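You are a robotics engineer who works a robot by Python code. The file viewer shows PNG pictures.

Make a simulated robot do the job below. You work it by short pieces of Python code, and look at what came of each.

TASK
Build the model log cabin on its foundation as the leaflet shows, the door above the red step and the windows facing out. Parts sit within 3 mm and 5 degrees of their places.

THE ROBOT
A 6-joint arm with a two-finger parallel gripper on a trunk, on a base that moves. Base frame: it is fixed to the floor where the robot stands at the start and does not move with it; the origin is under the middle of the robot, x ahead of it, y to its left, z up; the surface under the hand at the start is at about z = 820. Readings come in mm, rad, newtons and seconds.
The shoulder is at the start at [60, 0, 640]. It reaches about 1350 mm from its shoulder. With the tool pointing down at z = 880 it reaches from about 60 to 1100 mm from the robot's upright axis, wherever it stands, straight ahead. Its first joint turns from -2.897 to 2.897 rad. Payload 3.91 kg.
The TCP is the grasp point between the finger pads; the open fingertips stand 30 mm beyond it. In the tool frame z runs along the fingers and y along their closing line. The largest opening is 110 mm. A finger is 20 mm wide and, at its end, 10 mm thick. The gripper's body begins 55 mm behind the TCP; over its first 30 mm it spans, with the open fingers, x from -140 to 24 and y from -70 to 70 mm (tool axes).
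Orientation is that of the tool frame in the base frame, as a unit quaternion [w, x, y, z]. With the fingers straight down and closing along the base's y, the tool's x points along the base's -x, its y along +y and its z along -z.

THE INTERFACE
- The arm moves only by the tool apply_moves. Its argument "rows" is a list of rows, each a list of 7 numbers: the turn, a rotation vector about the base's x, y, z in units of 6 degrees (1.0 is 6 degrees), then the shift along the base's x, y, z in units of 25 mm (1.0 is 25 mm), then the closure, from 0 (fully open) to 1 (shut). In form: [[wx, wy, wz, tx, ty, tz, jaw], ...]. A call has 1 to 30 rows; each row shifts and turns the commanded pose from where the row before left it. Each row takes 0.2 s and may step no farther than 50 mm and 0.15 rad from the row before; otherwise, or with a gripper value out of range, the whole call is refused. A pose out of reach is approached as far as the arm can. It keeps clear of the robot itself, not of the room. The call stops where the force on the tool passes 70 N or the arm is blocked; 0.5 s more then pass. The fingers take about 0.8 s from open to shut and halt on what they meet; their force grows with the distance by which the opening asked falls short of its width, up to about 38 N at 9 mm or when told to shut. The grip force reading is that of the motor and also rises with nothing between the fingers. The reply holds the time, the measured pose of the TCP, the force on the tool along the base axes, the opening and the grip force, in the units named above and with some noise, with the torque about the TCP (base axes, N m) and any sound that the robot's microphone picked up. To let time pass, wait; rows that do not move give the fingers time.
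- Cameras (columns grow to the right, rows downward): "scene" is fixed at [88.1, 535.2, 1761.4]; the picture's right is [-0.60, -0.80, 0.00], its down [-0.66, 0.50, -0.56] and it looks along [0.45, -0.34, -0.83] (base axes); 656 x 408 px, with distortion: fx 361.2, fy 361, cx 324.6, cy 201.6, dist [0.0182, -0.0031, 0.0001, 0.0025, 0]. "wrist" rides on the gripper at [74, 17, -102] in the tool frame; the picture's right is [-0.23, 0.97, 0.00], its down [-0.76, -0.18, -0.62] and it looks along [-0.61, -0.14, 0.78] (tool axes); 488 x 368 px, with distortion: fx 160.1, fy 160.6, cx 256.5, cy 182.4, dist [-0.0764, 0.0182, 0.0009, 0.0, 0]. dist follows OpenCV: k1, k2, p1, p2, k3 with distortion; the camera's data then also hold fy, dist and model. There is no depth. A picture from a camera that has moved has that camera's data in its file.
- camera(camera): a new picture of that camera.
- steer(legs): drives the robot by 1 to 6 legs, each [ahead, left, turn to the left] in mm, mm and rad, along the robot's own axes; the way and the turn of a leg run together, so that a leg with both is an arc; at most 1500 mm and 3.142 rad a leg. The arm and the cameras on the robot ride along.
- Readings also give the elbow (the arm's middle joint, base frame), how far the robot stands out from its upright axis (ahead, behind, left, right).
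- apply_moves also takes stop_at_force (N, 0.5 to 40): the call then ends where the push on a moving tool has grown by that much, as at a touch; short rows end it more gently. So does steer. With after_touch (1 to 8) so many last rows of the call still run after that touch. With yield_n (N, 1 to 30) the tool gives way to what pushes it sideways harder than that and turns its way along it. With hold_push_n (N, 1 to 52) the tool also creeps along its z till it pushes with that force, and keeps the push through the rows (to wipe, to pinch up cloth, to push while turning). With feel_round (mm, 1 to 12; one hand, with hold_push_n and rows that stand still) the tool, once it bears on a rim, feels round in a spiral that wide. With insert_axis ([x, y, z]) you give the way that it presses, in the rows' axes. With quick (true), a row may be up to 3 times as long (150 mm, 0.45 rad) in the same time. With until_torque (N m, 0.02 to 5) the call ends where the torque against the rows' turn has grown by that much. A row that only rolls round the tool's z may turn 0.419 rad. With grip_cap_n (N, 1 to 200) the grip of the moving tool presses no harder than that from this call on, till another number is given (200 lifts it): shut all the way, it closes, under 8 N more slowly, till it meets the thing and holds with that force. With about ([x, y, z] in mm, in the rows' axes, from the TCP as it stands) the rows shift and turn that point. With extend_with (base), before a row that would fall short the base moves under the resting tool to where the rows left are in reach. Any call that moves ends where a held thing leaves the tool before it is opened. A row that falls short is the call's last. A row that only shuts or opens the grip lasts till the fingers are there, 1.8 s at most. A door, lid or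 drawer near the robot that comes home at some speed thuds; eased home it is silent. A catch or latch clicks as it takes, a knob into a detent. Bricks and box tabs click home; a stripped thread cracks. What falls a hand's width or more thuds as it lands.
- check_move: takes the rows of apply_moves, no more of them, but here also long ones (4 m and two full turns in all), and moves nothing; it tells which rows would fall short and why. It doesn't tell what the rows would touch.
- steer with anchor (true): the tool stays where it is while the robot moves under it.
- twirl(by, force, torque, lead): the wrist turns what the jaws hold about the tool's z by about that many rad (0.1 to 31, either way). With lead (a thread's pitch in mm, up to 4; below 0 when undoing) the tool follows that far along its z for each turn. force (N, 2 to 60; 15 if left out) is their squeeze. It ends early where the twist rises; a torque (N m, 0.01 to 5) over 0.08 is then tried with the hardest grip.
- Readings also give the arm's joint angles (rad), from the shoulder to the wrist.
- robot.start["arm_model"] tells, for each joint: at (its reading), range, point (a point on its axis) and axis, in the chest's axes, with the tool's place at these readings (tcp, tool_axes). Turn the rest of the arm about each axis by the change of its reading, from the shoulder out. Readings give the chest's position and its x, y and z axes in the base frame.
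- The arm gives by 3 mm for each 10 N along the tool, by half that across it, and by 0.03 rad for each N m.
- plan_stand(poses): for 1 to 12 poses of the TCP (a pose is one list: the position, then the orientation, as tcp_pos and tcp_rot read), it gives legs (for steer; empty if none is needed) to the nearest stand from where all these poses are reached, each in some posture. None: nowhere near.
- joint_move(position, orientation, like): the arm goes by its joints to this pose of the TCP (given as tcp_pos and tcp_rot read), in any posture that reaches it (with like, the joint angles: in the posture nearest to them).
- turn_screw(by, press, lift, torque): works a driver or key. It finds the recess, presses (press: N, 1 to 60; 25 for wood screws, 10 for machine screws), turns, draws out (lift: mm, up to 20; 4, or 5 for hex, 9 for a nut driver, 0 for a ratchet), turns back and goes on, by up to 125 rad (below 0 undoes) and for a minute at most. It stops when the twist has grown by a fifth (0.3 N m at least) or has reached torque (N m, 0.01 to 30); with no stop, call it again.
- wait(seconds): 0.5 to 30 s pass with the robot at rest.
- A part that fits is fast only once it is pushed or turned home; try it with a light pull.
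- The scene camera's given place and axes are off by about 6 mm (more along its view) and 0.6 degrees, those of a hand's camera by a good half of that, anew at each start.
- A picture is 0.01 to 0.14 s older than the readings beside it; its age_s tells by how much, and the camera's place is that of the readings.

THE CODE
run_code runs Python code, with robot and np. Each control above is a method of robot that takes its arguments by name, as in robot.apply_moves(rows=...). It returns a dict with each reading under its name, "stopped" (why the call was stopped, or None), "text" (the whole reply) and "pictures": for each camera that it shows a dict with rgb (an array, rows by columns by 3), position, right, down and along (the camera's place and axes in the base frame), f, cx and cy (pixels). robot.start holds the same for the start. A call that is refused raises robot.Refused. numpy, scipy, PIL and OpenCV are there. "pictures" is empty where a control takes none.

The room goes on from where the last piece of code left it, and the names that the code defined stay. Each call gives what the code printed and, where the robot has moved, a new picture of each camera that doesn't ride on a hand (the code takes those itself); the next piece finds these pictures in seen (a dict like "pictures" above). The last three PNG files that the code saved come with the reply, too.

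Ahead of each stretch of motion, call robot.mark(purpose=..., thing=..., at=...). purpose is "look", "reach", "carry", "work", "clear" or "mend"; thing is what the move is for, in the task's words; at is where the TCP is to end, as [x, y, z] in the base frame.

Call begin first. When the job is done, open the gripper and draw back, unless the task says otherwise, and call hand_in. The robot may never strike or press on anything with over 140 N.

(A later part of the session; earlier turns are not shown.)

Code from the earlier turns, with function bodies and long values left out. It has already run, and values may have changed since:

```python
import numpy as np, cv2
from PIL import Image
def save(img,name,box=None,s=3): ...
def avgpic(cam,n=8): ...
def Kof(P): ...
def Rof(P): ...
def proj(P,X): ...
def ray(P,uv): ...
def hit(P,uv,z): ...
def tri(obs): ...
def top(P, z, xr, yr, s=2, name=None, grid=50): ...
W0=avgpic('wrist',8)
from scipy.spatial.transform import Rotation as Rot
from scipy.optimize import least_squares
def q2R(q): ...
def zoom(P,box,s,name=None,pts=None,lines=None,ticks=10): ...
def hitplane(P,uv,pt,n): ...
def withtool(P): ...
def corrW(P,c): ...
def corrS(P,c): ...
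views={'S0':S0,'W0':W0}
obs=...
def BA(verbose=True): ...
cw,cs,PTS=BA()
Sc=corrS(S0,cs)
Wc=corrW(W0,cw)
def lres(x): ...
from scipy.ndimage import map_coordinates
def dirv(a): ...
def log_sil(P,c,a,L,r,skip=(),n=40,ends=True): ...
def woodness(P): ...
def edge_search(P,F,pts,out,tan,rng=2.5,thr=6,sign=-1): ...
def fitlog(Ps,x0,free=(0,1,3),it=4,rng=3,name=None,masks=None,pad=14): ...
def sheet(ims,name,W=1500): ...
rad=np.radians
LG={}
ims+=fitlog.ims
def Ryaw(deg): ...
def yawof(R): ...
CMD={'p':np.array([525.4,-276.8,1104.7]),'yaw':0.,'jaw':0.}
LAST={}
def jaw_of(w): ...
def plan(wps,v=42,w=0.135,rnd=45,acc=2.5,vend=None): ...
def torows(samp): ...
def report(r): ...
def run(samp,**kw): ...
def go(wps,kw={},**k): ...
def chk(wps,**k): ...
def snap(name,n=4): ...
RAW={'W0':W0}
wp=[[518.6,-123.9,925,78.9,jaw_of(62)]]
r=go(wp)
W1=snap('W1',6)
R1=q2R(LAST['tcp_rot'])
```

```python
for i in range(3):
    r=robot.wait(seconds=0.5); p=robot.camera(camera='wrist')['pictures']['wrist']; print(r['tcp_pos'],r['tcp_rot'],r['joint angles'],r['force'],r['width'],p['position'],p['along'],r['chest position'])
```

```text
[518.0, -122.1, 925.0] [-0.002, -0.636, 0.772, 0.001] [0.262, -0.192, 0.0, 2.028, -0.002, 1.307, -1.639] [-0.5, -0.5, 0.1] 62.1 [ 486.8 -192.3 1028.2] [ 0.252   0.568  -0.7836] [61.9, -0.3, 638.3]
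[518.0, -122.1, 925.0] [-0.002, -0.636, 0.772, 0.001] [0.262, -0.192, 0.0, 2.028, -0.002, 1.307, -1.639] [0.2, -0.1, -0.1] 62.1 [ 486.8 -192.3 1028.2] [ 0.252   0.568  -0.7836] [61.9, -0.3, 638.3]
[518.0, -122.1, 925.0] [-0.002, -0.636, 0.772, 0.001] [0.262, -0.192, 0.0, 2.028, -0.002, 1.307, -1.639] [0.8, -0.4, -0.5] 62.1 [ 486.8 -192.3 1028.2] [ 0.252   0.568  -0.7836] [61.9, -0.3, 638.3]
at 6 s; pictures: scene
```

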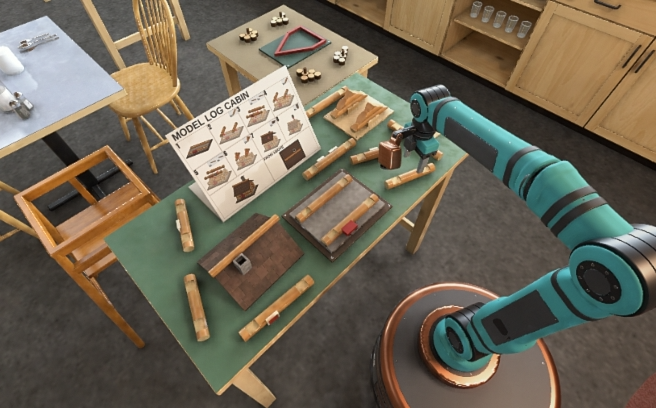

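```python
def woodness(P):
    f=P.get('rgbf',P['rgb']).astype(np.float32)
    return f[...,0]
# mask of the gripper body in the wrist picture
def bodymask(e): return e[:,1] < 223-(e[:,0]-132)*(223-181)/(395-132)-2
def fingermask(P,e,pad=2):
    w=P.get('width') or 110; ok=np.ones(len(e),bool)
    for sg in (1,-1):
        c=[[x,sg*(w/2+y),z] for x in (-10,10) for y,z in ((0,30),(10,30),(0,-50),(20,-50),(18,8))]
        h=cv2.convexHull(proj(P,np.array(c)@P['Rt'].T+P['pt']).astype(np.float32))
        ok&=np.array([cv2.pointPolygonTest(h,(float(a),float(b)),True)<-pad for a,b in e])
    return ok
def wmask(P): return lambda e: bodymask(e)&fingermask(P,e)
views['W1']=RAW['W1']; RAW['W0']['width']=109.7
obs['rk1']={'S0':(355.8,136.4),'W0':(334.8,171.5),'W1':(136.3,197.4)}
obs['rk2']={'S0':(326.0,116.2),'W1':(99.0,225.0)}
tipobs={'W0':[((321,129),(10,1)),((321.5,150),(-10,1)),((195.5,157),(10,-1)),((204.5,174),(-10,-1))],
        'W1':[((292.0,134.8),(10,1)),((220.5,150.6),(10,-1)),((227.4,168),(-10,-1))]}
LG['C']=np.array([660,-90,835,rad(74),175,14.5])
logobs={'A':['S0','W0','W1'],'G':['S0','W0','W1'],'C':['S0','W0','W1']}
ISLONG=lambda n:n[0] in 'EFGH'
GP={'z':835.,'Ls':175.,'Ll':225.,'r':14.5,'bw':0.,'bs':0.,'tz':29.}
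def cam(v,cw_=None,cs_=None):
    return corrS(views[v],cs if cs_ is None else cs_) if v[0]=='S' else corrW(views[v],cw if cw_ is None else cw_)
def BA2(iters=3,rng=3,sdv=0.4):
    global cw,cs,PTS,DV
    names=list(obs); ln=list(logobs); gk=list(GP); wv=[v for v in views if v[0]=='W']
    X0=[tri([(cam(v),uv) for v,uv in obs[n].items()])[0] for n in names]
    x=np.r_[cw,cs,[GP[k] for k in gk],np.ravel(X0),np.ravel([LG[n][[0,1,3]] for n in ln]),np.zeros(6*len(wv))]
    o1=12+len(gk); o2=o1+3*len(names); o3=o2+3*len(ln)
    def unpack(x):
        g=dict(zip(gk,x[12:o1])); C={v:cam(v,x[:6]+(x[o3+6*wv.index(v):][:6] if v in wv else 0),x[6:12]) for v in views}
        L={n:np.array([x[o2+3*i],x[o2+3*i+1],g['z'],x[o2+3*i+2],g['Ll'] if ISLONG(n) else g['Ls'],g['r']]) for i,n in enumerate(ln)}
        return g,C,L
    for it in range(iters):
        g,C,L=unpack(x); E={}
        for n in ln:
            for v in logobs[n]:
                e,nn,ok=edge_search(C[v],woodness(C[v]),*log_sil(C[v],L[n][:3],*L[n][3:]),rng=rng if it<iters-1 else 1.5,thr=12)
                if v[0]=='W': ok&=wmask(C[v])(e)
                E[n,v]=(e,nn,ok)
        def res(x,det=False):
            g,C,L=unpack(x); r=[]; D={}
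            for i,n in enumerate(names):
                for v,uv in obs[n].items():
                    e=proj(C[v],x[o1+3*i:o1+3+3*i])-uv; r+=list(e/0.4); D[n,v]=e.round(2)
            for v,T in tipobs.items():
                P=cam(v,x[:6])
                for uv,(a,b) in T:
                    e=proj(P,P['pt']+P['Rt']@[a,b*P['width']/2,g['tz']])-uv; r+=list(e/0.6); D['tip',v,a,b]=e.round(2)
            for (n,v),(e,nn,ok) in E.items():
                q=(np.sum((proj(C[v],log_sil(C[v],L[n][:3],*L[n][3:])[0])-e)*nn,1)+g['bw' if v[0]=='W' else 'bs'])[ok]
                q=np.sign(q)*np.sqrt(2*.09*np.log1p(q*q/(2*.09)))
                r+=list(q/0.6); D[n,v]=np.array([np.mean(q),np.std(q)]).round(2) if len(q) else np.zeros(2)
            r+=list(x[:3]/5)+list(x[3:6]/0.005)+list(x[6:9]/6)+list(x[9:12]/0.009)+[(g['tz']-30)/2,g['bw']/.5,g['bs']/.5]
            r+=list((x[o3:].reshape(-1,6)/np.r_[[sdv]*3,[0.001]*3]).ravel())
            return D if det else np.array(r)
        s=least_squares(res,x,x_scale='jac',max_nfev=15); x=s.x
    sd=np.sqrt(np.diag(np.linalg.pinv(s.jac.T@s.jac)))
    g,C,L=unpack(x); GP.update(g); LG.update(L); cw=x[:6].copy(); cs=x[6:12].copy(); PTS={n:x[o1+3*i:o1+3+3*i] for i,n in enumerate(names)}
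    DV={v:x[o3+6*i:][:6] for i,v in enumerate(wv)}
    print('wrist',x[:3].round(2),np.degrees(x[3:6]).round(2),'sd',sd[:3].round(2),np.degrees(sd[3:6]).round(2))
    print('scene',x[6:9].round(2),np.degrees(x[9:12]).round(2),'cost',round(s.cost,1))
    print({k:(round(v,2),round(sd[12+i],2)) for i,(k,v) in enumerate(g.items())})
    print({n:p.round(1).tolist() for n,p in PTS.items()})
    print({n:(L[n][:2].round(1).tolist(),round(np.degrees(L[n][3]),2)) for n in ln})
    print({v:d[:3].round(2).tolist() for v,d in DV.items()})
    print({k:tuple(v) for k,v in res(x,True).items() if np.abs(v).max()>.5})
LG['C']=fitlog([cam('S0')],LG['C'],rng=4)
BA2(4)
```

```text
fit [658.8 -98.2 835. ] ang 73.8 L,r [175.   14.5] n [78] med 0.1
wrist [-8.84 -2.97  4.52] [-0.15  0.22  0.04] sd [0.47 0.41 1.88] [0.11 0.13 0.16]
scene [-1.4   1.57 -0.3 ] [ 0.09 -0.    0.55] cost 45.9
{'z': (832.46, 2.21), 'Ls': (176.86, 0.8), 'Ll': (225.74, 1.06), 'r': (14.88, 0.11), 'bw': (0.01, 0.07), 'bs': (-0.2, 0.05), 'tz': (29.22, 1.82)}
{'fFR': [471.9, 5.9, 826.3], 'fBR': [671.5, 36.5, 826.7], 'chT': [627.6, -339.5, 888.7], 'cs1': [601.5, -318.7, 824.3], 'cs2': [608.8, -365.3, 821.2], 'cs3': [646.2, -311.7, 824.3], 'tab': [489.6, -426.6, 817.8], 'slFR': [480.4, 17.4, 835.4], 'pic1': [791.1, 106.1, 831.9], 'pic2': [773.5, 184.6, 834.5], 'rk1': [762.5, -99.3, 824.5], 'rk2': [911.1, -76.4, 824.5]}
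{'A': ([516.7, -122.8], 78.98), 'G': ([626.7, -250.2], 6.89), 'C': ([657.1, -95.1], 74.13)}
{'W0': [0.17, 0.19, -0.02], 'W1': [0.16, -0.21, 0.02]}
{('tip', 'W0', -10, 1): (-0.58, 0.6), ('tip', 'W0', 10, -1): (0.19, -0.78), ('tip', 'W1', -10, -1): (0.58, 1.16)}
at 6 s; pictures: none, as the robot has not moved
```

```python
Sc=cam('S0')
sc4=hit(Sc,[(388.6,204.8),(341.6,169.5),(284.8,214.7),(331.7,257.2)],826.5); print(sc4.round(1),sc4.mean(0))
e=(sc4[1]-sc4[0]+sc4[2]-sc4[3]); f=(sc4[0]-sc4[3]+sc4[1]-sc4[2]); print(np.degrees(np.arctan2(e[1],e[0])),np.degrees(np.arctan2(f[1],f[0]))+90,np.linalg.norm(e)/2,np.linalg.norm(f)/2)
robot.mark(purpose='reach',thing='plain short log',at=[517,-123,855])
go([[518.0,-123.6,855,78.9,jaw_of(48)]],v=25)
def grip(jaw=1.0,**kw):
    return run([np.r_[CMD['p'],CMD['yaw'],jaw]],**kw)
grip()
W2=snap('W2',6); print(W2['pt'],yawof(W2['Rt']))
zoom(W2,(0,0,488,240),3.2,'a.png',ticks=20,pts=proj(W2,log_sil(W2,LG['A'][:3],*LG['A'][3:])[0]))
```

```text
[[472.9   6.2 826.5]
 [671.4  36.5 826.5]
 [634.1 285.7 826.5]
 [435.3 256.1 826.5]] [553.43816914 146.1172908  826.5       ]
8.56219537561355 8.535541238466877 200.92415186168571 252.38989304161382
t 7.7 tcp [515.8, -122.7, 855.6] yaw 78.88 tilt [-0.07  0.09] F [-0.5, -0.5, 0.2] T [-0.03, -0.01, 0.01] w 48.1 0.0 stop None j7 -1.641
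    ["joints allow a turn about the tool's z of: [4.538, -1.222]"]
t 8.2 tcp [516.2, -122.5, 855.5] yaw 78.88 tilt [-0.07  0.09] F [0.5, 0.0, -0.7] T [-0.06, 0.01, -0.02] w 28.4 38.3 stop None j7 -1.641
    ['mean force: [-0.17, -0.07, 0.29]', "joints allow a turn about the tool's z of: [4.538, -1.222]"]
[ 516.62217184 -121.56569565  857.73558321] 78.8738074593802
at 8 s; pictures: scene, a.png
```

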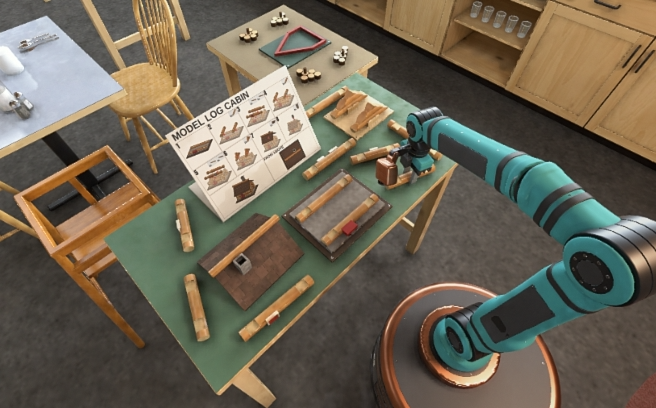

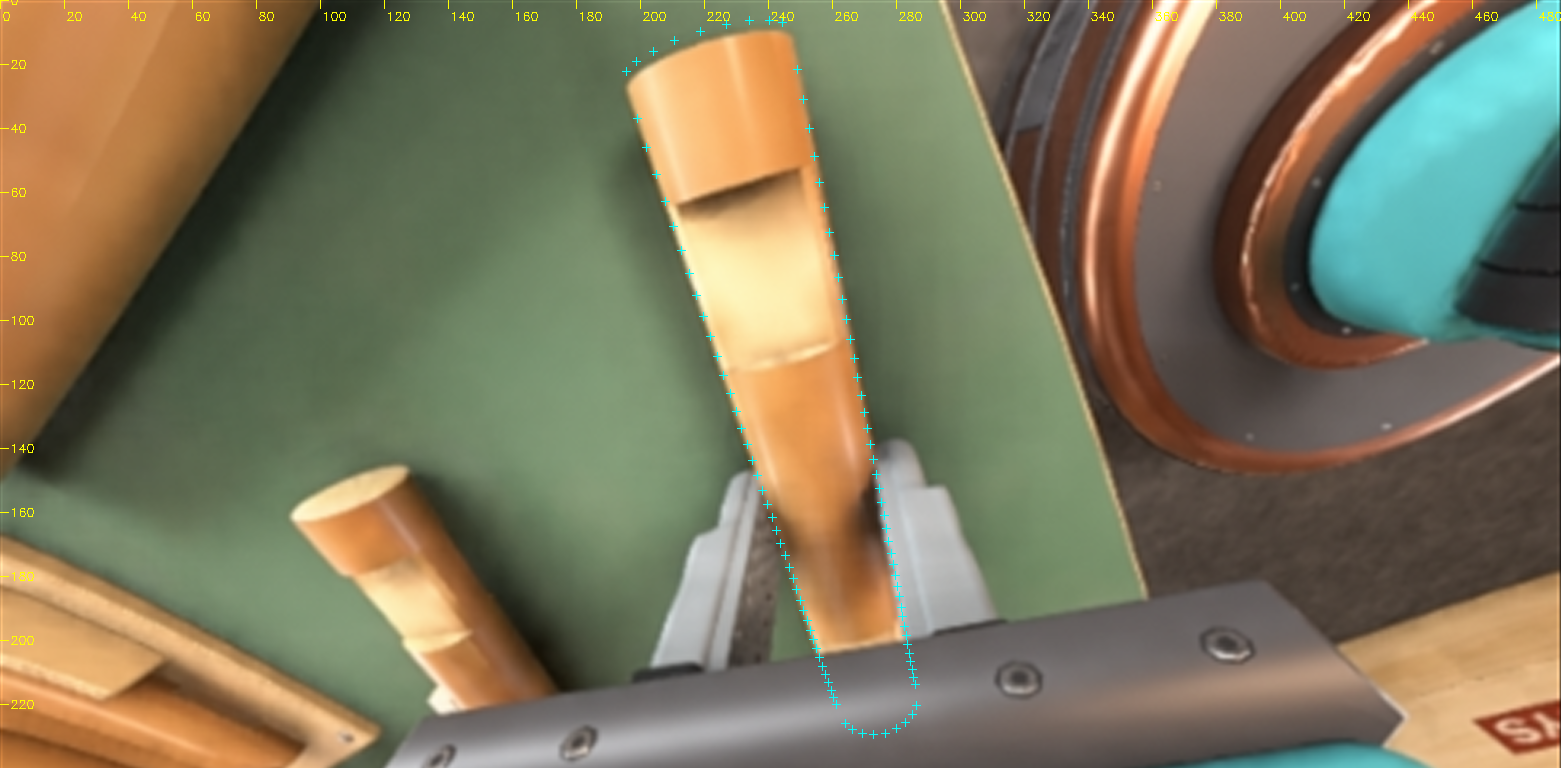

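```python
for v,t in {'W0':(525.4,-276.8,1104.7),'W1':(518.0,-122.1,925.0),'W2':(516.2,-122.5,855.5)}.items():
    RAW[v]['tcp']=np.array(t); RAW[v]['ptc']=RAW[v]['pt'].copy()
views['W2']=RAW['W2']
obs['rk1']['W2']=(108.2,230.4)
logobs['C'].append('W2'); logobs['A'].append('W2')
for key in ('ptc','tcp'):
    for v in RAW: RAW[v]['pt']=RAW[v][key]
    print('-----',key); BA2(3,sdv=1.0)
zoom(cam('W2'),(60,130,320,240),6,'a.png')
```

```text
----- ptc
wrist [-8.82 -3.06  4.6 ] [-0.21  0.17  0.08] sd [0.45 0.43 1.88] [0.12 0.14 0.17]
scene [-0.01  0.42 -0.74] [ 0.12 -0.02  0.49] cost 56.9
{'z': (833.8, 2.3), 'Ls': (176.31, 0.9), 'Ll': (224.77, 1.18), 'r': (14.77, 0.11), 'bw': (0.04, 0.07), 'bs': (-0.18, 0.05), 'tz': (29.16, 1.82)}
{'fFR': [472.3, 6.1, 827.5], 'fBR': [671.4, 36.4, 828.1], 'chT': [627.0, -338.6, 889.9], 'cs1': [601.1, -317.7, 825.6], 'cs2': [608.3, -364.2, 822.6], 'cs3': [645.7, -310.8, 825.6], 'tab': [489.3, -425.0, 819.3], 'slFR': [480.7, 17.4, 836.6], 'pic1': [790.9, 105.7, 833.4], 'pic2': [773.4, 184.1, 836.0], 'rk1': [762.3, -99.5, 825.5], 'rk2': [910.6, -76.5, 825.5]}
{'A': ([516.8, -122.3], 78.9), 'G': ([626.2, -249.5], 6.83), 'C': ([656.8, -95.2], 74.06)}
{'W0': [0.42, 0.83, -0.02], 'W1': [-0.21, -0.29, -0.78], 'W2': [0.96, -0.28, 0.77]}
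{('tip', 'W0', -10, 1): (-0.55, 0.49), ('tip', 'W0', 10, -1): (0.1, -0.74), ('tip', 'W1', -10, -1): (0.55, 1.17)}
----- tcp
wrist [-8.96 -2.9   4.77] [-0.15  0.22  0.1 ] sd [0.45 0.43 1.88] [0.12 0.14 0.17]
scene [-2.17  3.19  0.74] [ 0.15 -0.06  0.49] cost 57.5
{'z': (831.1, 2.3), 'Ls': (177.36, 0.9), 'Ll': (226.3, 1.18), 'r': (14.86, 0.11), 'bw': (0.04, 0.07), 'bs': (-0.19, 0.05), 'tz': (29.32, 1.82)}
{'fFR': [472.3, 7.0, 825.2], 'fBR': [672.5, 37.4, 825.7], 'chT': [628.1, -339.6, 887.3], 'cs1': [602.0, -318.7, 822.6], 'cs2': [609.4, -365.6, 819.4], 'cs3': [646.9, -311.7, 822.7], 'tab': [489.5, -427.0, 815.8], 'slFR': [480.8, 18.4, 834.3], 'pic1': [792.5, 106.9, 831.0], 'pic2': [774.9, 185.6, 833.5], 'rk1': [763.8, -99.2, 823.0], 'rk2': [912.6, -76.2, 823.2]}
{'A': ([517.1, -121.9], 78.88), 'G': ([627.2, -250.0], 6.79), 'C': ([658.0, -94.7], 74.05)}
{'W0': [0.36, 0.65, 0.54], 'W1': [0.64, 0.12, -0.98], 'W2': [0.0, -0.68, 0.46]}
{('tip', 'W0', -10, 1): (-0.51, 0.5), ('tip', 'W0', 10, -1): (0.1, -0.75), ('tip', 'W1', -10, -1): (0.54, 1.17)}
at 8 s; pictures: a.png
```

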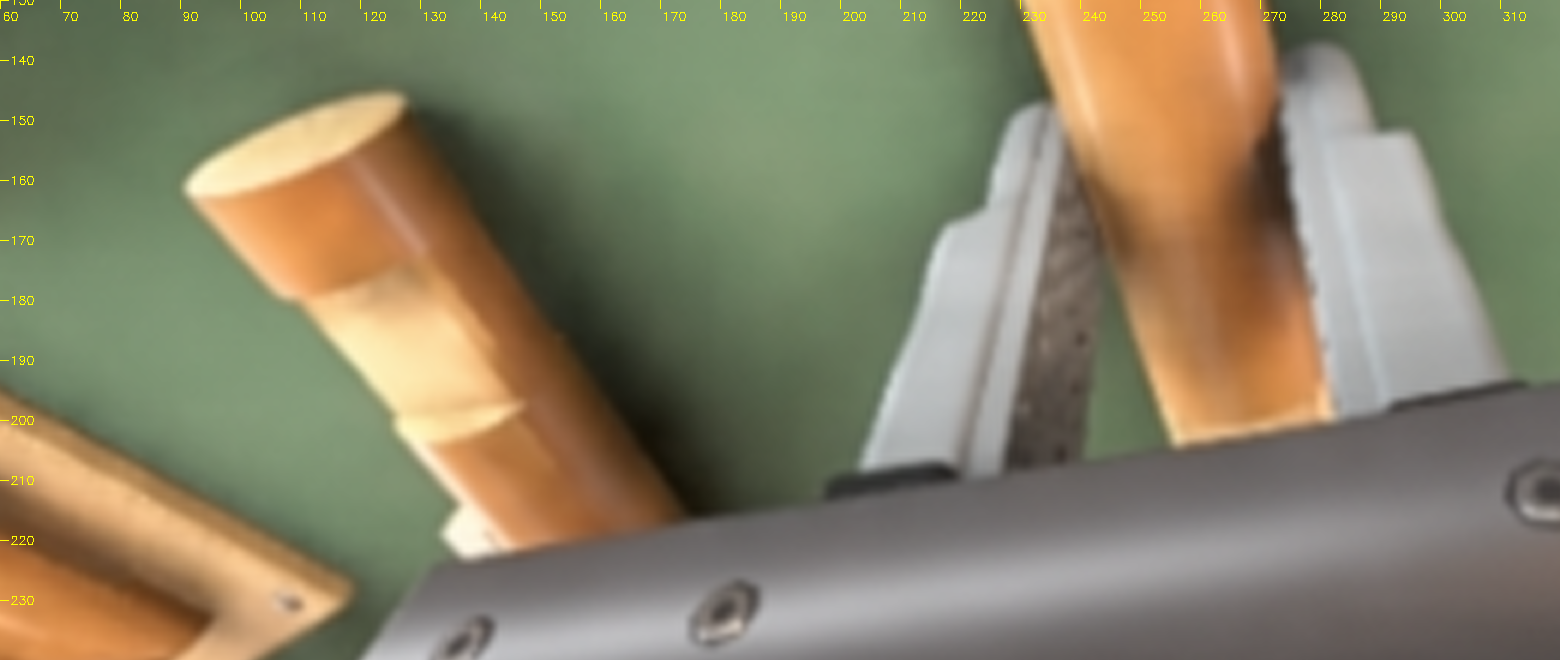

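```python
for v in RAW: RAW[v]['pt']=(RAW[v]['ptc']-[0,0,.5]+RAW[v]['tcp'])/2
def snap(name,n=4):
    P=withtool(avgpic('wrist',n)); P['width']=LAST.get('width'); P['tcp']=np.array(LAST['tcp_pos']); P['ptc']=P['pt'].copy(); P['cmd']=CMD['p'].copy()
    P['pt']=(P['ptc']-[0,0,.5]+P['tcp'])/2; RAW[name]=P
    print(name,'pt',P['pt'].round(1),'pt-cmd',(P['pt']-CMD['p']).round(1),'cam-tcp',(P['ptc']-P['tcp']).round(1),'yaw',round(yawof(P['Rt']),2))
    return corrW(P,cw)
robot.mark(purpose='carry',thing='plain short log',at=[565,67,873])
go([[519,-120,915,77],[560,35,930,8.55]])
W3=snap('W3',6)
zoom(W3,(0,0,488,240),3.2,'a.png',ticks=20)
zoom(W3,(190,0,488,220),5,'b.png',ticks=10)
```

```text
t 11.0 tcp [560.0, 36.2, 929.3] yaw 8.83 tilt [-0.21 -0.25] F [-0.6, -0.8, -0.9] T [0.0, 0.01, -0.01] w 28.4 38.0 stop None j7 -0.079
    ["joints allow a turn about the tool's z of: [2.967, -2.793]"]
W3 pt [560.5  36.3 930.7] pt-cmd [0.5 1.3 0.7] cam-tcp [1.  0.2 3.2] yaw 8.65
at 11 s; pictures: scene, a.png, b.png
```

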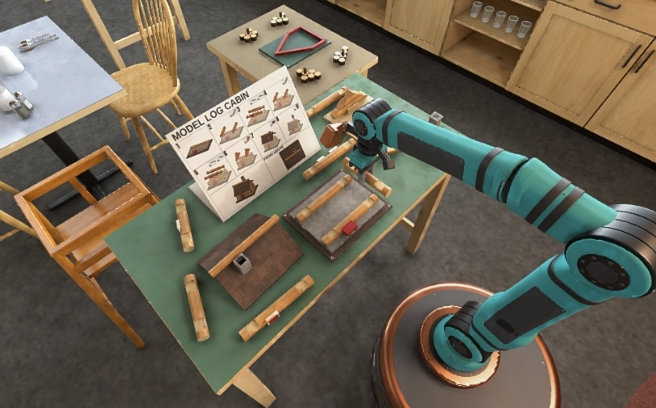

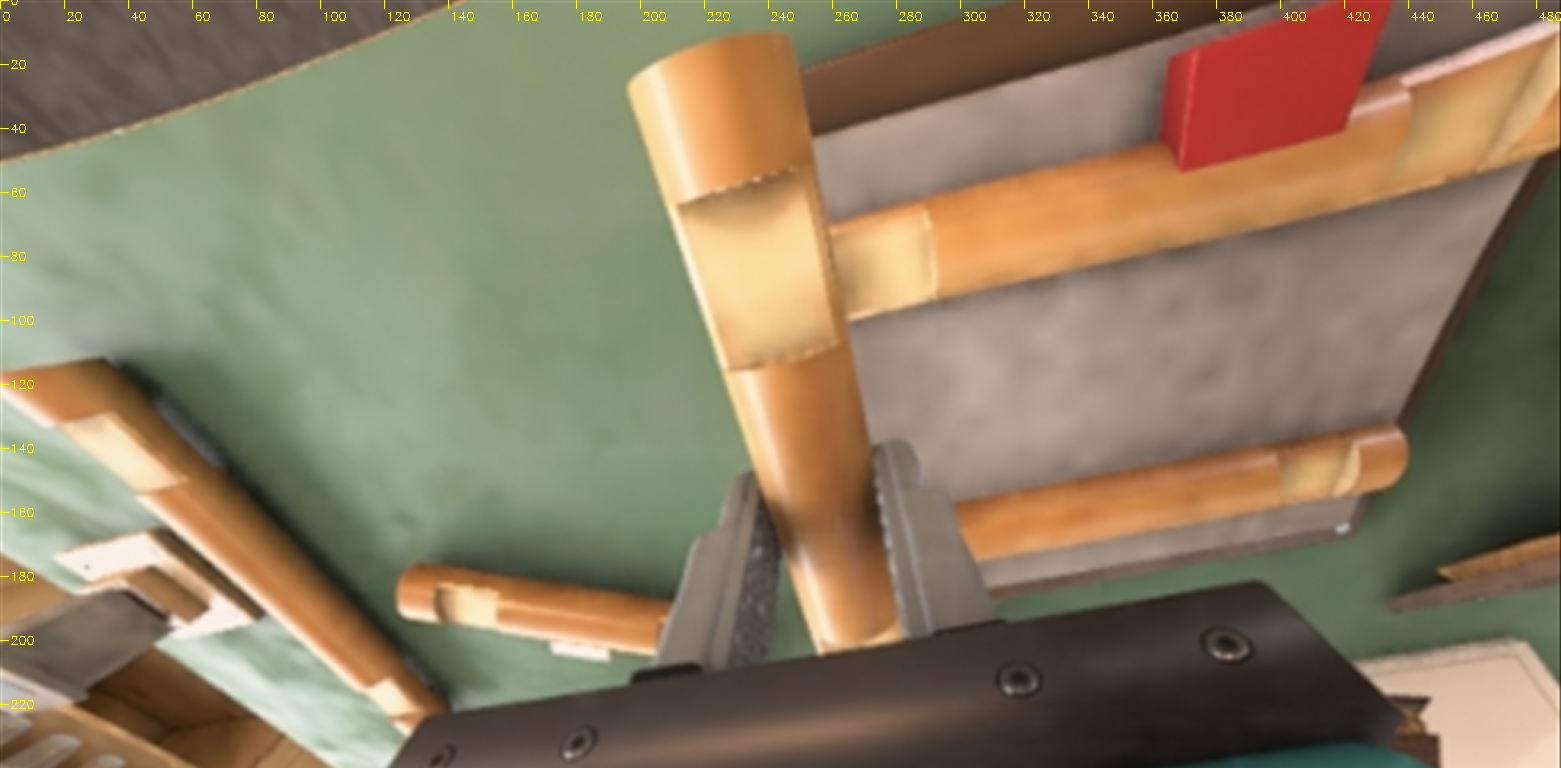

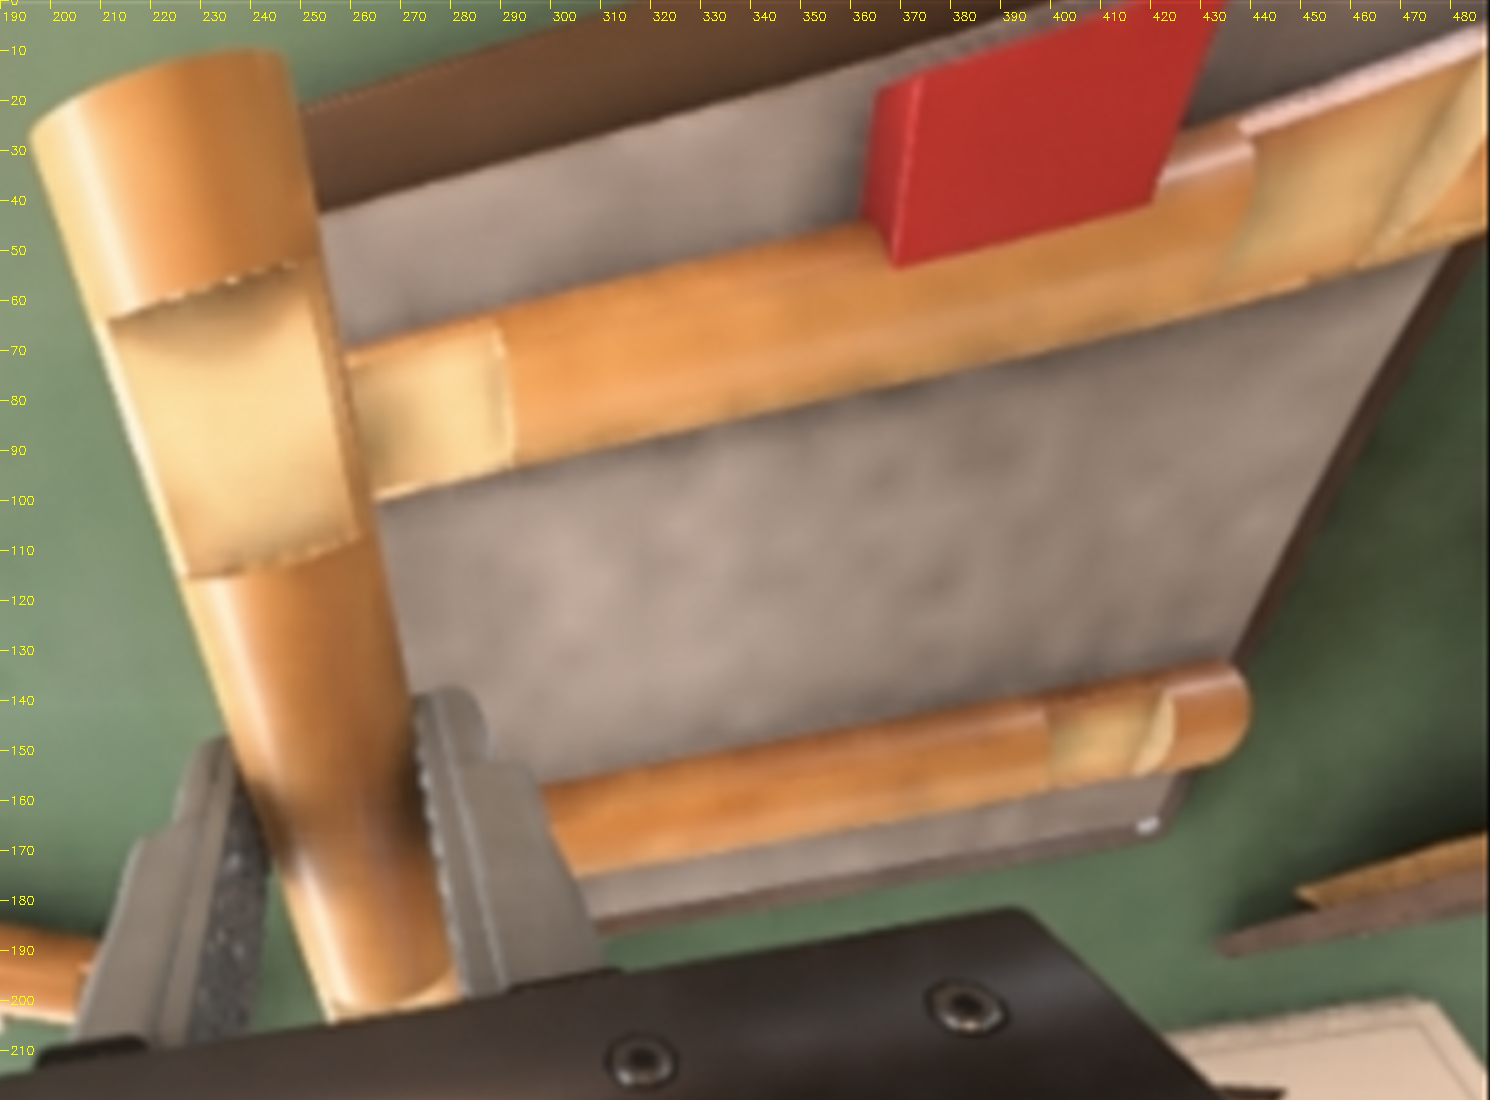

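```python
obs['fBL']={'S0':(284.8,214.7),'W3':(419.4,164.8)}
obs['cs2']['W3']=(27.0,177.0)
views['W3']=RAW['W3']; logobs['C'].append('W3'); logobs['G'].append('W3')
BA2(3,sdv=0.6)
G={'r':14.9,'Ls':176.5,'Ll':225.5,'a':80.,'b':55.5,'nw':31.5,'h':7.5}
class Log:
    def __init__(s,c,ax,long,g=None,half=False,up=(0,0,1)):
        g=g or G; s.c=np.array(c,float); s.ax=dirv(ax) if np.isscalar(ax) else np.array(ax,float)
        s.sd=np.cross(up,s.ax); s.sd/=np.linalg.norm(s.sd); s.up=np.cross(s.ax,s.sd)
        s.L=g['Ll'] if long else g['Ls']; s.n=g['a'] if long else g['b']; s.r=g['r']; s.nw=g['nw']; s.h=g['h']; s.half=half
        s.M=np.array([s.ax,s.sd,s.up])
    def sdf(s,X):
        q=(X-s.c)@s.M.T; d=np.maximum(np.hypot(q[...,1],q[...,2])-s.r,np.abs(q[...,0])-s.L/2)
        cut=np.maximum(np.abs(np.abs(q[...,0])-s.n)-s.nw/2,s.h-np.abs(q[...,2]))
        d=np.maximum(d,-cut)
        return np.maximum(d,-q[...,2]) if s.half else d
    def edges(s,P):
        w=s.M@(P['position']-s.c); D=np.hypot(w[1],w[2]); t0=np.arctan2(w[1],w[2]); da=np.arccos(s.r/D)
        p=[];t=[];k=[]
        for sg in (1,-1):
            th=t0+sg*da
            if s.half: th=np.clip(th,-np.pi/2,np.pi/2)
            for x in np.linspace(-.48,.48,36)*s.L:
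                p.append([x,s.r*np.sin(th),s.r*np.cos(th)]); t.append([1,0,0]); k.append(0 if abs(abs(x)-s.n)>s.nw/2+1 or abs(s.r*np.cos(th))<s.h else -1)
            for th in np.linspace(-np.pi,np.pi,24,endpoint=False):
                p.append([sg*s.L/2,s.r*np.sin(th),s.r*np.cos(th)]); t.append([0,np.cos(th),-np.sin(th)]); k.append(-1 if s.half and abs(th)>1.5 else 1)
            tm=np.arccos(s.h/s.r)
            for s2 in (1,-1):
                for th in np.linspace(-.85,.85,9)*tm:
                    p.append([sg*s.n+s2*s.nw/2,s.r*np.sin(th),s.r*np.cos(th)]); t.append([0,np.cos(th),-np.sin(th)]); k.append(2)
                for x in np.linspace(-.35,.35,5)*s.nw:
                    p.append([sg*s.n+x,s2*s.r*np.sin(tm),s.h]); t.append([1,0,0]); k.append(3)
        return np.array(p)@s.M+s.c,np.array(t,float)@s.M,np.array(k)
def visible(P,pts,solids):
    d=P['position']-pts; d/=np.linalg.norm(d,axis=1,keepdims=True)
    ts=np.r_[np.arange(1,30,1.),np.arange(30,130,3.)]; X=pts[:,None]+d[:,None]*ts[None,:,None]
    ok=np.ones(len(pts),bool)
    for s in solids: ok&=s.sdf(X).min(1)>-.15
    return ok
def csearch(P,pts,tan,rng,thr=10):
    F=P.get('rgbf',P['rgb']).astype(np.float32)
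    uv=proj(P,pts); t=proj(P,pts+tan*.5)-uv; t/=np.linalg.norm(t,axis=1,keepdims=True)+1e-9
    n=np.c_[-t[:,1],t[:,0]]; ss=np.arange(-rng-.8,rng+.81,.1)
    g=0
    for o in (-1,0,1):
        q=(uv+t*o)[:,None]+n[:,None]*ss[None,:,None]
        v=np.stack([map_coordinates(F[...,c],[q[...,1],q[...,0]],order=3,mode='nearest') for c in range(3)],-1)
        g=g+(v[:,10:]-v[:,:-10])/3
    g=np.linalg.norm(g,axis=-1); sm=ss[5:-5]; k=g.argmax(1)
    ok=(g.max(1)>thr)&(k>1)&(k<len(sm)-2)&(uv[:,0]>2)&(uv[:,1]>2)&(uv[:,0]<F.shape[1]-3)&(uv[:,1]<F.shape[0]-3)
    return uv+n*sm[k][:,None],n,ok
def mfit(model,x0,sig,rngs=(3,2,1.5,1.2),thr=10,quiet=False,extra=None):
    """model(d)-> list of (P,[logs to fit],[occluders]); x0,sig dicts"""
    keys=list(sig); x=np.array([x0[k] for k in keys],float); xp=x.copy(); sg=np.array([sig[k] for k in keys])
    D=lambda x:{**x0,**dict(zip(keys,x))}
    for rng in rngs:
        E=[]
        for P,ls,oc in model(D(x)):
            for l in ls:
                p,t,k=l.edges(P); e,n,ok=csearch(P,p,t,rng,thr); vis=(k>=0)&visible(P,p,ls+oc)
                if 'Rt' in P: vis&=wmask(P)(proj(P,p))
                E.append((e,n,ok&vis,vis,k))
        def res(x,raw=False):
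            r=[];i=0
            for P,ls,oc in model(D(x)):
                for l in ls:
                    e,n,ok,vis,k=E[i]; i+=1
                    q=np.sum((proj(P,l.edges(P)[0])-e)*n,1)[ok]
                    r.append(q if raw else np.sign(q)*np.sqrt(.18*np.log1p(q*q/.18))/.5*np.where(k[ok]==0,.7,1))
            return r if raw else np.r_[np.concatenate(r),(x-xp)/sg]
        s=least_squares(res,x,x_scale=sg,max_nfev=12); x=s.x
    sd=np.sqrt(np.diag(np.linalg.pinv(s.jac.T@s.jac)))
    if not quiet:
        print('  '.join(f'{k}={v:.2f}({e:.2f})' for k,v,e in zip(keys,x,sd)))
        print('  n/med',[(len(q),round(float(np.median(np.abs(q))),2) if len(q) else 0) for q in res(x,True)])
    mfit.pts=[];i=0
    for P,ls,oc in model(D(x)):
        u=[]
        for l in ls: u.append(proj(P,l.edges(P)[0])[E[i][3]]); i+=1
        mfit.pts.append((P,np.concatenate(u)))
    return D(x)
def showfit(i,name,box=None,maxw=1500):
    P,uv=mfit.pts[i]
    if box is None:
        lo=np.maximum(uv.min(0)-10,0).astype(int); hi=np.minimum(uv.max(0)+10,P['rgb'].shape[1::-1]).astype(int); box=(lo[0],lo[1],hi[0],hi[1])
    return zoom(P,box,min(9,maxw/(box[2]-box[0]),1100/(box[3]-box[1])),name,pts=uv,ticks=20)
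def UV(th): th=rad(th); return np.array([np.sin(th),-np.cos(th),0]),dirv(th)
def sills(d):
    u,v=UV(d['th']); c=np.array([d['cx'],d['cy'],d['z0']])
    return [Log(c+sg*d['b']*v,u,True,d,half=True) for sg in (-1,1)]
def held(P,d,long):
    R=P['Rt']@Rot.from_euler('xyz',[d.get('hroll',0),d.get('hpitch',0),d.get('hyaw',0)],degrees=True).as_matrix()
    return Log(P['pt']+P['Rt']@[d['hx'],d['hy'],d['hz']],-R[:,0],long,d,up=-R[:,2])
def dv(d,v): return np.array([d.get(v+k,0) for k in ('x','y','z','a','b','c')])
def model(d):
    P3=cam('W3',cw+DV['W3']+dv(d,'3')); P0=cam('W0',cw+DV['W0']); P1=cam('W1',cw+DV['W1']); h=held(cam('W3'),d,False) ; h.c=h.c+(P3['position']-cam('W3')['position'])
    A=Log([d['Ax'],d['Ay'],d['Az']],rad(d['Aa']),False,d)
    return [(cam('S0'),sills(d)+[A],[]),(P0,sills(d)+[A],[]),(P3,sills(d),[h]),(P1,[A],[]),(cam('W3'),[held(cam('W3'),d,False)],[])]
d0={**G,'cx':553.6,'cy':146.2,'th':8.55,'z0':836,'hx':-1,'hy':0,'hz':22.5,'hpitch':0,'hyaw':0,'hroll':0,'Ax':LG['A'][0],'Ay':LG['A'][1],'Az':GP['z'],'Aa':np.degrees(LG['A'][3])}
sig={k:3 for k in d0}; sig.update(th=1,hpitch=1,hyaw=1,hroll=3,r=.3)
FD=mfit(model,d0,sig,rngs=(4,3,2,1.5,1.2))
showfit(2,'a.png'); sheet([showfit(1,None,(380,0,488,140),700),showfit(4,None,None,500)],'b.png'); showfit(0,'c.png',(280,160,400,260))
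```

```text
wrist [-8.79 -2.52  4.4 ] [-0.08  0.24  0.29] sd [0.42 0.35 1.87] [0.09 0.11 0.14]
scene [-0.57  3.73  0.1 ] [ 0.13 -0.11  0.33] cost 83.9
{'z': (831.98, 2.02), 'Ls': (177.13, 0.66), 'Ll': (226.37, 0.9), 'r': (14.9, 0.09), 'bw': (-0.05, 0.07), 'bs': (-0.2, 0.05), 'tz': (29.29, 1.82)}
{'fFR': [473.1, 6.7, 825.8], 'fBR': [673.0, 36.3, 826.3], 'chT': [627.3, -339.8, 888.4], 'cs1': [601.4, -318.9, 823.8], 'cs2': [607.8, -364.6, 823.6], 'cs3': [646.2, -312.1, 823.8], 'tab': [488.8, -426.6, 817.1], 'slFR': [481.6, 18.0, 834.9], 'pic1': [793.3, 105.4, 831.4], 'pic2': [776.0, 184.1, 833.9], 'rk1': [763.7, -100.4, 824.1], 'rk2': [912.8, -77.8, 824.3], 'fBL': [637.5, 285.7, 825.1]}
{'A': ([517.3, -122.2], 78.68), 'G': ([626.9, -250.4], 6.57), 'C': ([658.1, -95.6], 73.88)}
{'W0': [0.18, 0.67, 0.07], 'W1': [0.02, -0.32, -0.47], 'W2': [0.32, -0.82, 0.91], 'W3': [0.88, -0.03, -0.51]}
{('tip', 'W0', -10, 1): (-0.57, 0.44), ('tip', 'W0', 10, -1): (0.42, -0.53), ('tip', 'W0', -10, -1): (0.63, 0.12), ('tip', 'W1', -10, -1): (0.76, 1.28)}
r=14.86(0.05)  Ls=177.31(0.25)  Ll=225.87(0.35)  a=79.66(0.12)  b=55.22(0.07)  nw=30.65(0.12)  h=5.07(0.25)  cx=555.30(0.08)  cy=147.25(0.15)  th=8.35(0.04)  z0=834.84(0.18)  hx=-0.29(0.10)  hy=-0.38(0.14)  hz=24.27(0.43)  hpitch=0.03(0.36)  hyaw=0.23(0.14)  hroll=-1.40(2.00)  Ax=517.37(0.08)  Ay=-122.16(0.09)  Az=831.83(0.27)  Aa=78.73(0.07)
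  n/med [(118, 0.2), (122, 0.19), (123, 0.17), (59, 0.19), (57, 0.17), (145, 0.11), (86, 0.21), (74, 0.12), (146, 0.1), (73, 0.1)]
at 11 s; pictures: a.png, b.png, c.png
```

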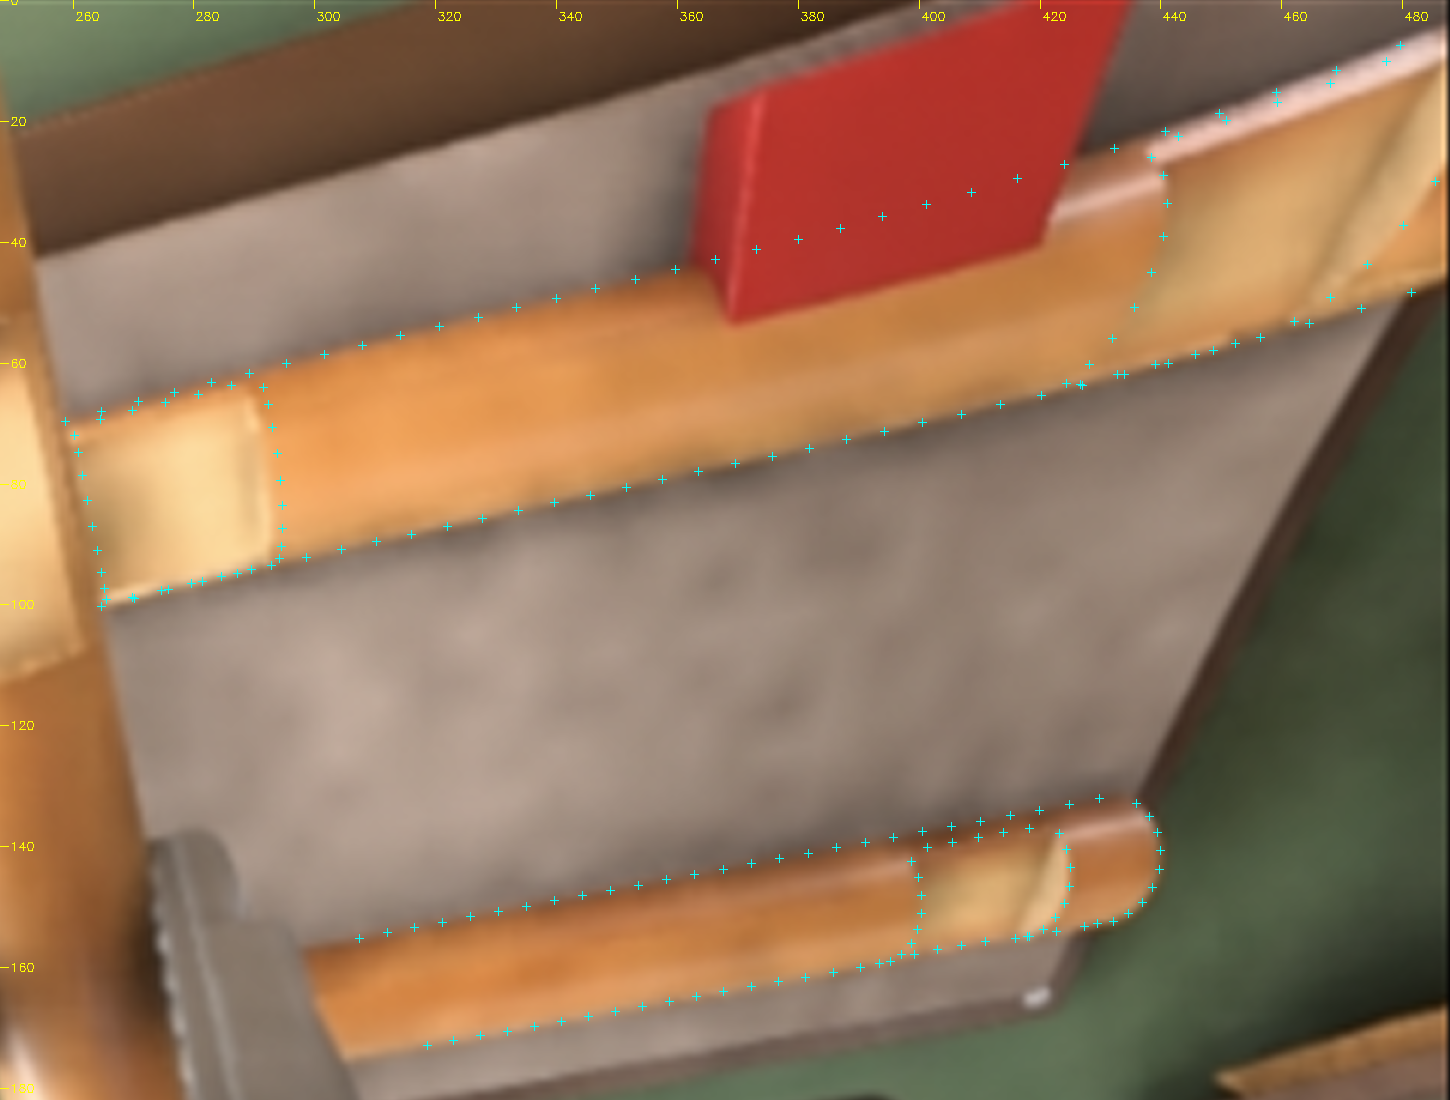

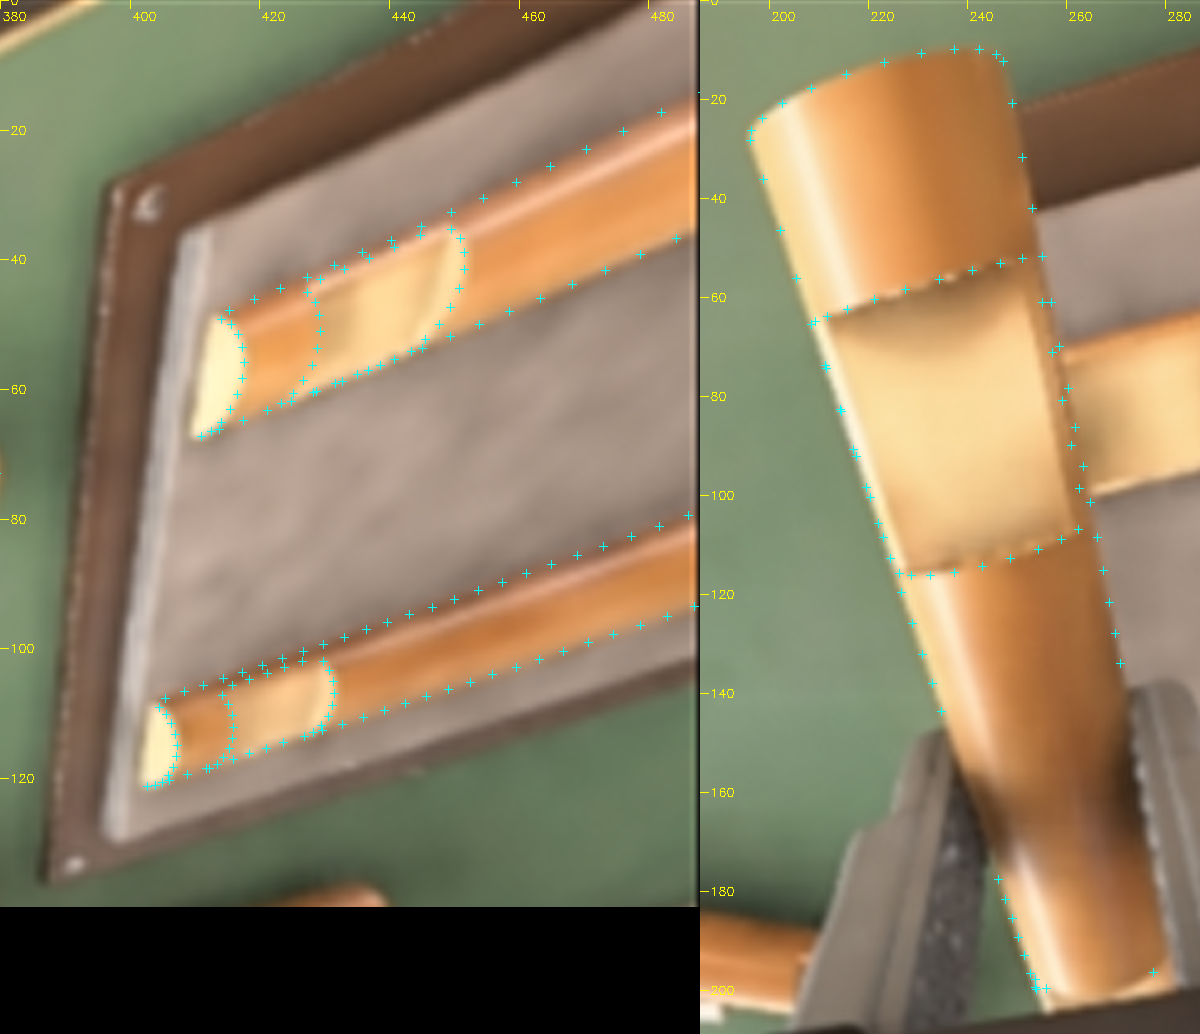

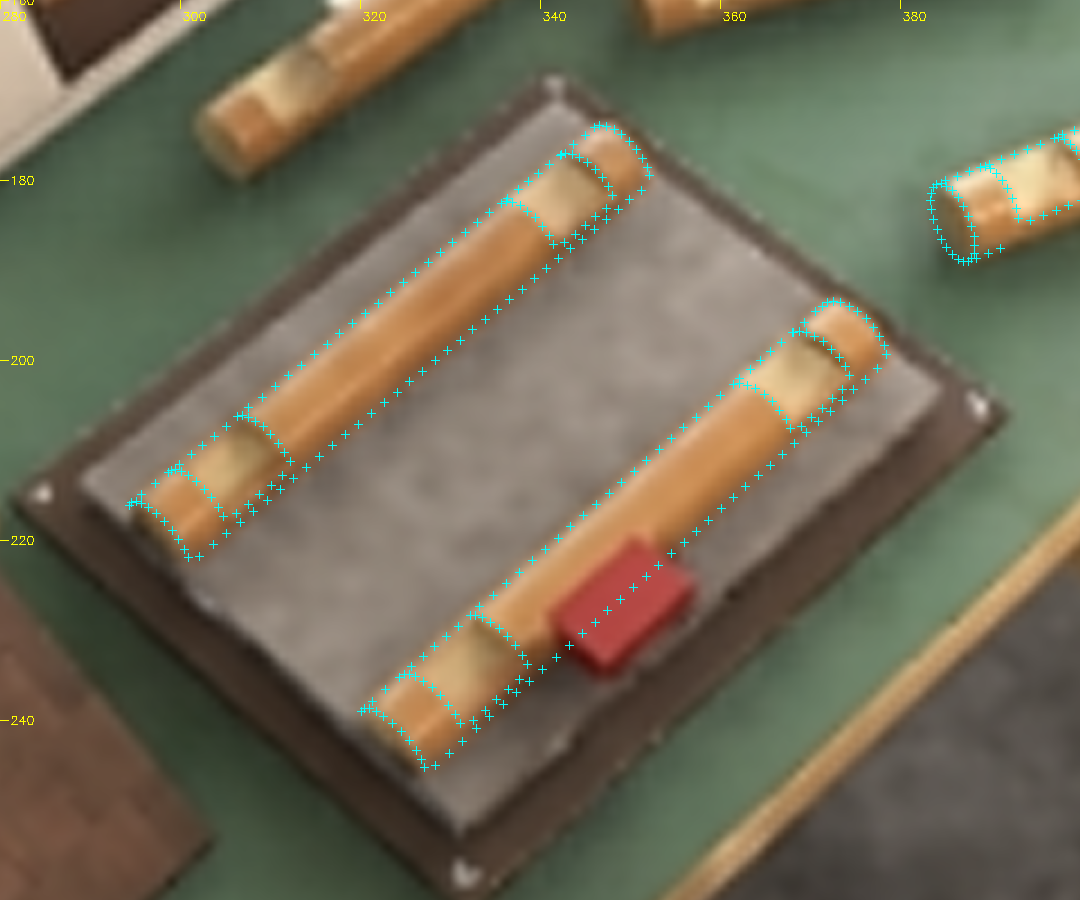

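```python
G.update(r=14.9,Ls=177.2,Ll=226,a=80.0,b=55.2,nw=31.0,h=7.6)
FD.update(G)
u,v=UV(FD['th']); C0=np.array([FD['cx'],FD['cy'],FD['z0']])
tgt=C0+80.3*u+[0,0,15]
Rt=Ryaw(8.5); tcp=tgt-Rt@[FD['hx'],FD['hy'],FD['hz']]; print(tgt,tcp)
robot.mark(purpose='carry',thing='plain short log',at=tcp.round(1).tolist())
OFF=np.array([-0.2,1.4,0.8])
c=tcp-OFF
go([[c[0],c[1],c[2]+20,8.4]],v=25)
W4=snap('W4',6)
def model(d):
    P=cam2('W4'); h=held(P,d,False)
    return [(P,sills(d),[h]),(P,[h],[])]
def cam2(v): return corrW(RAW[v],cw)
F4=mfit(model,FD,dict(cx=2,cy=2,z0=1,th=.3,hx=1,hy=.3,hz=.5,hyaw=.3,hpitch=.5),rngs=(2.5,2,1.5,1.2))
showfit(0,'a.png',(170,0,488,210))
```

```text
[566.95161848  67.80139218 849.83693564] [566.6111443   68.13915775 874.10775378]
t 12.3 tcp [565.8, 67.8, 893.5] yaw 8.26 tilt [-0.12  0.11] F [0.2, 0.3, -1.4] T [0.01, 0.0, -0.01] w 28.4 38.5 stop None j7 -0.012
    ["joints allow a turn about the tool's z of: [2.967, -2.967]"]
W4 pt [566.2  68.1 893.5] pt-cmd [-0.6  1.4  0.2] cam-tcp [0.7 0.7 0.6] yaw 8.22
cx=555.44(0.07)  cy=146.42(0.22)  z0=834.64(0.20)  th=8.37(0.06)  hx=-0.17(0.06)  hy=-0.38(0.13)  hz=24.40(0.27)  hyaw=0.17(0.12)  hpitch=0.03(0.25)
  n/med [(56, 0.18), (67, 0.19), (78, 0.2)]
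at 12 s; pictures: scene, a.png
```

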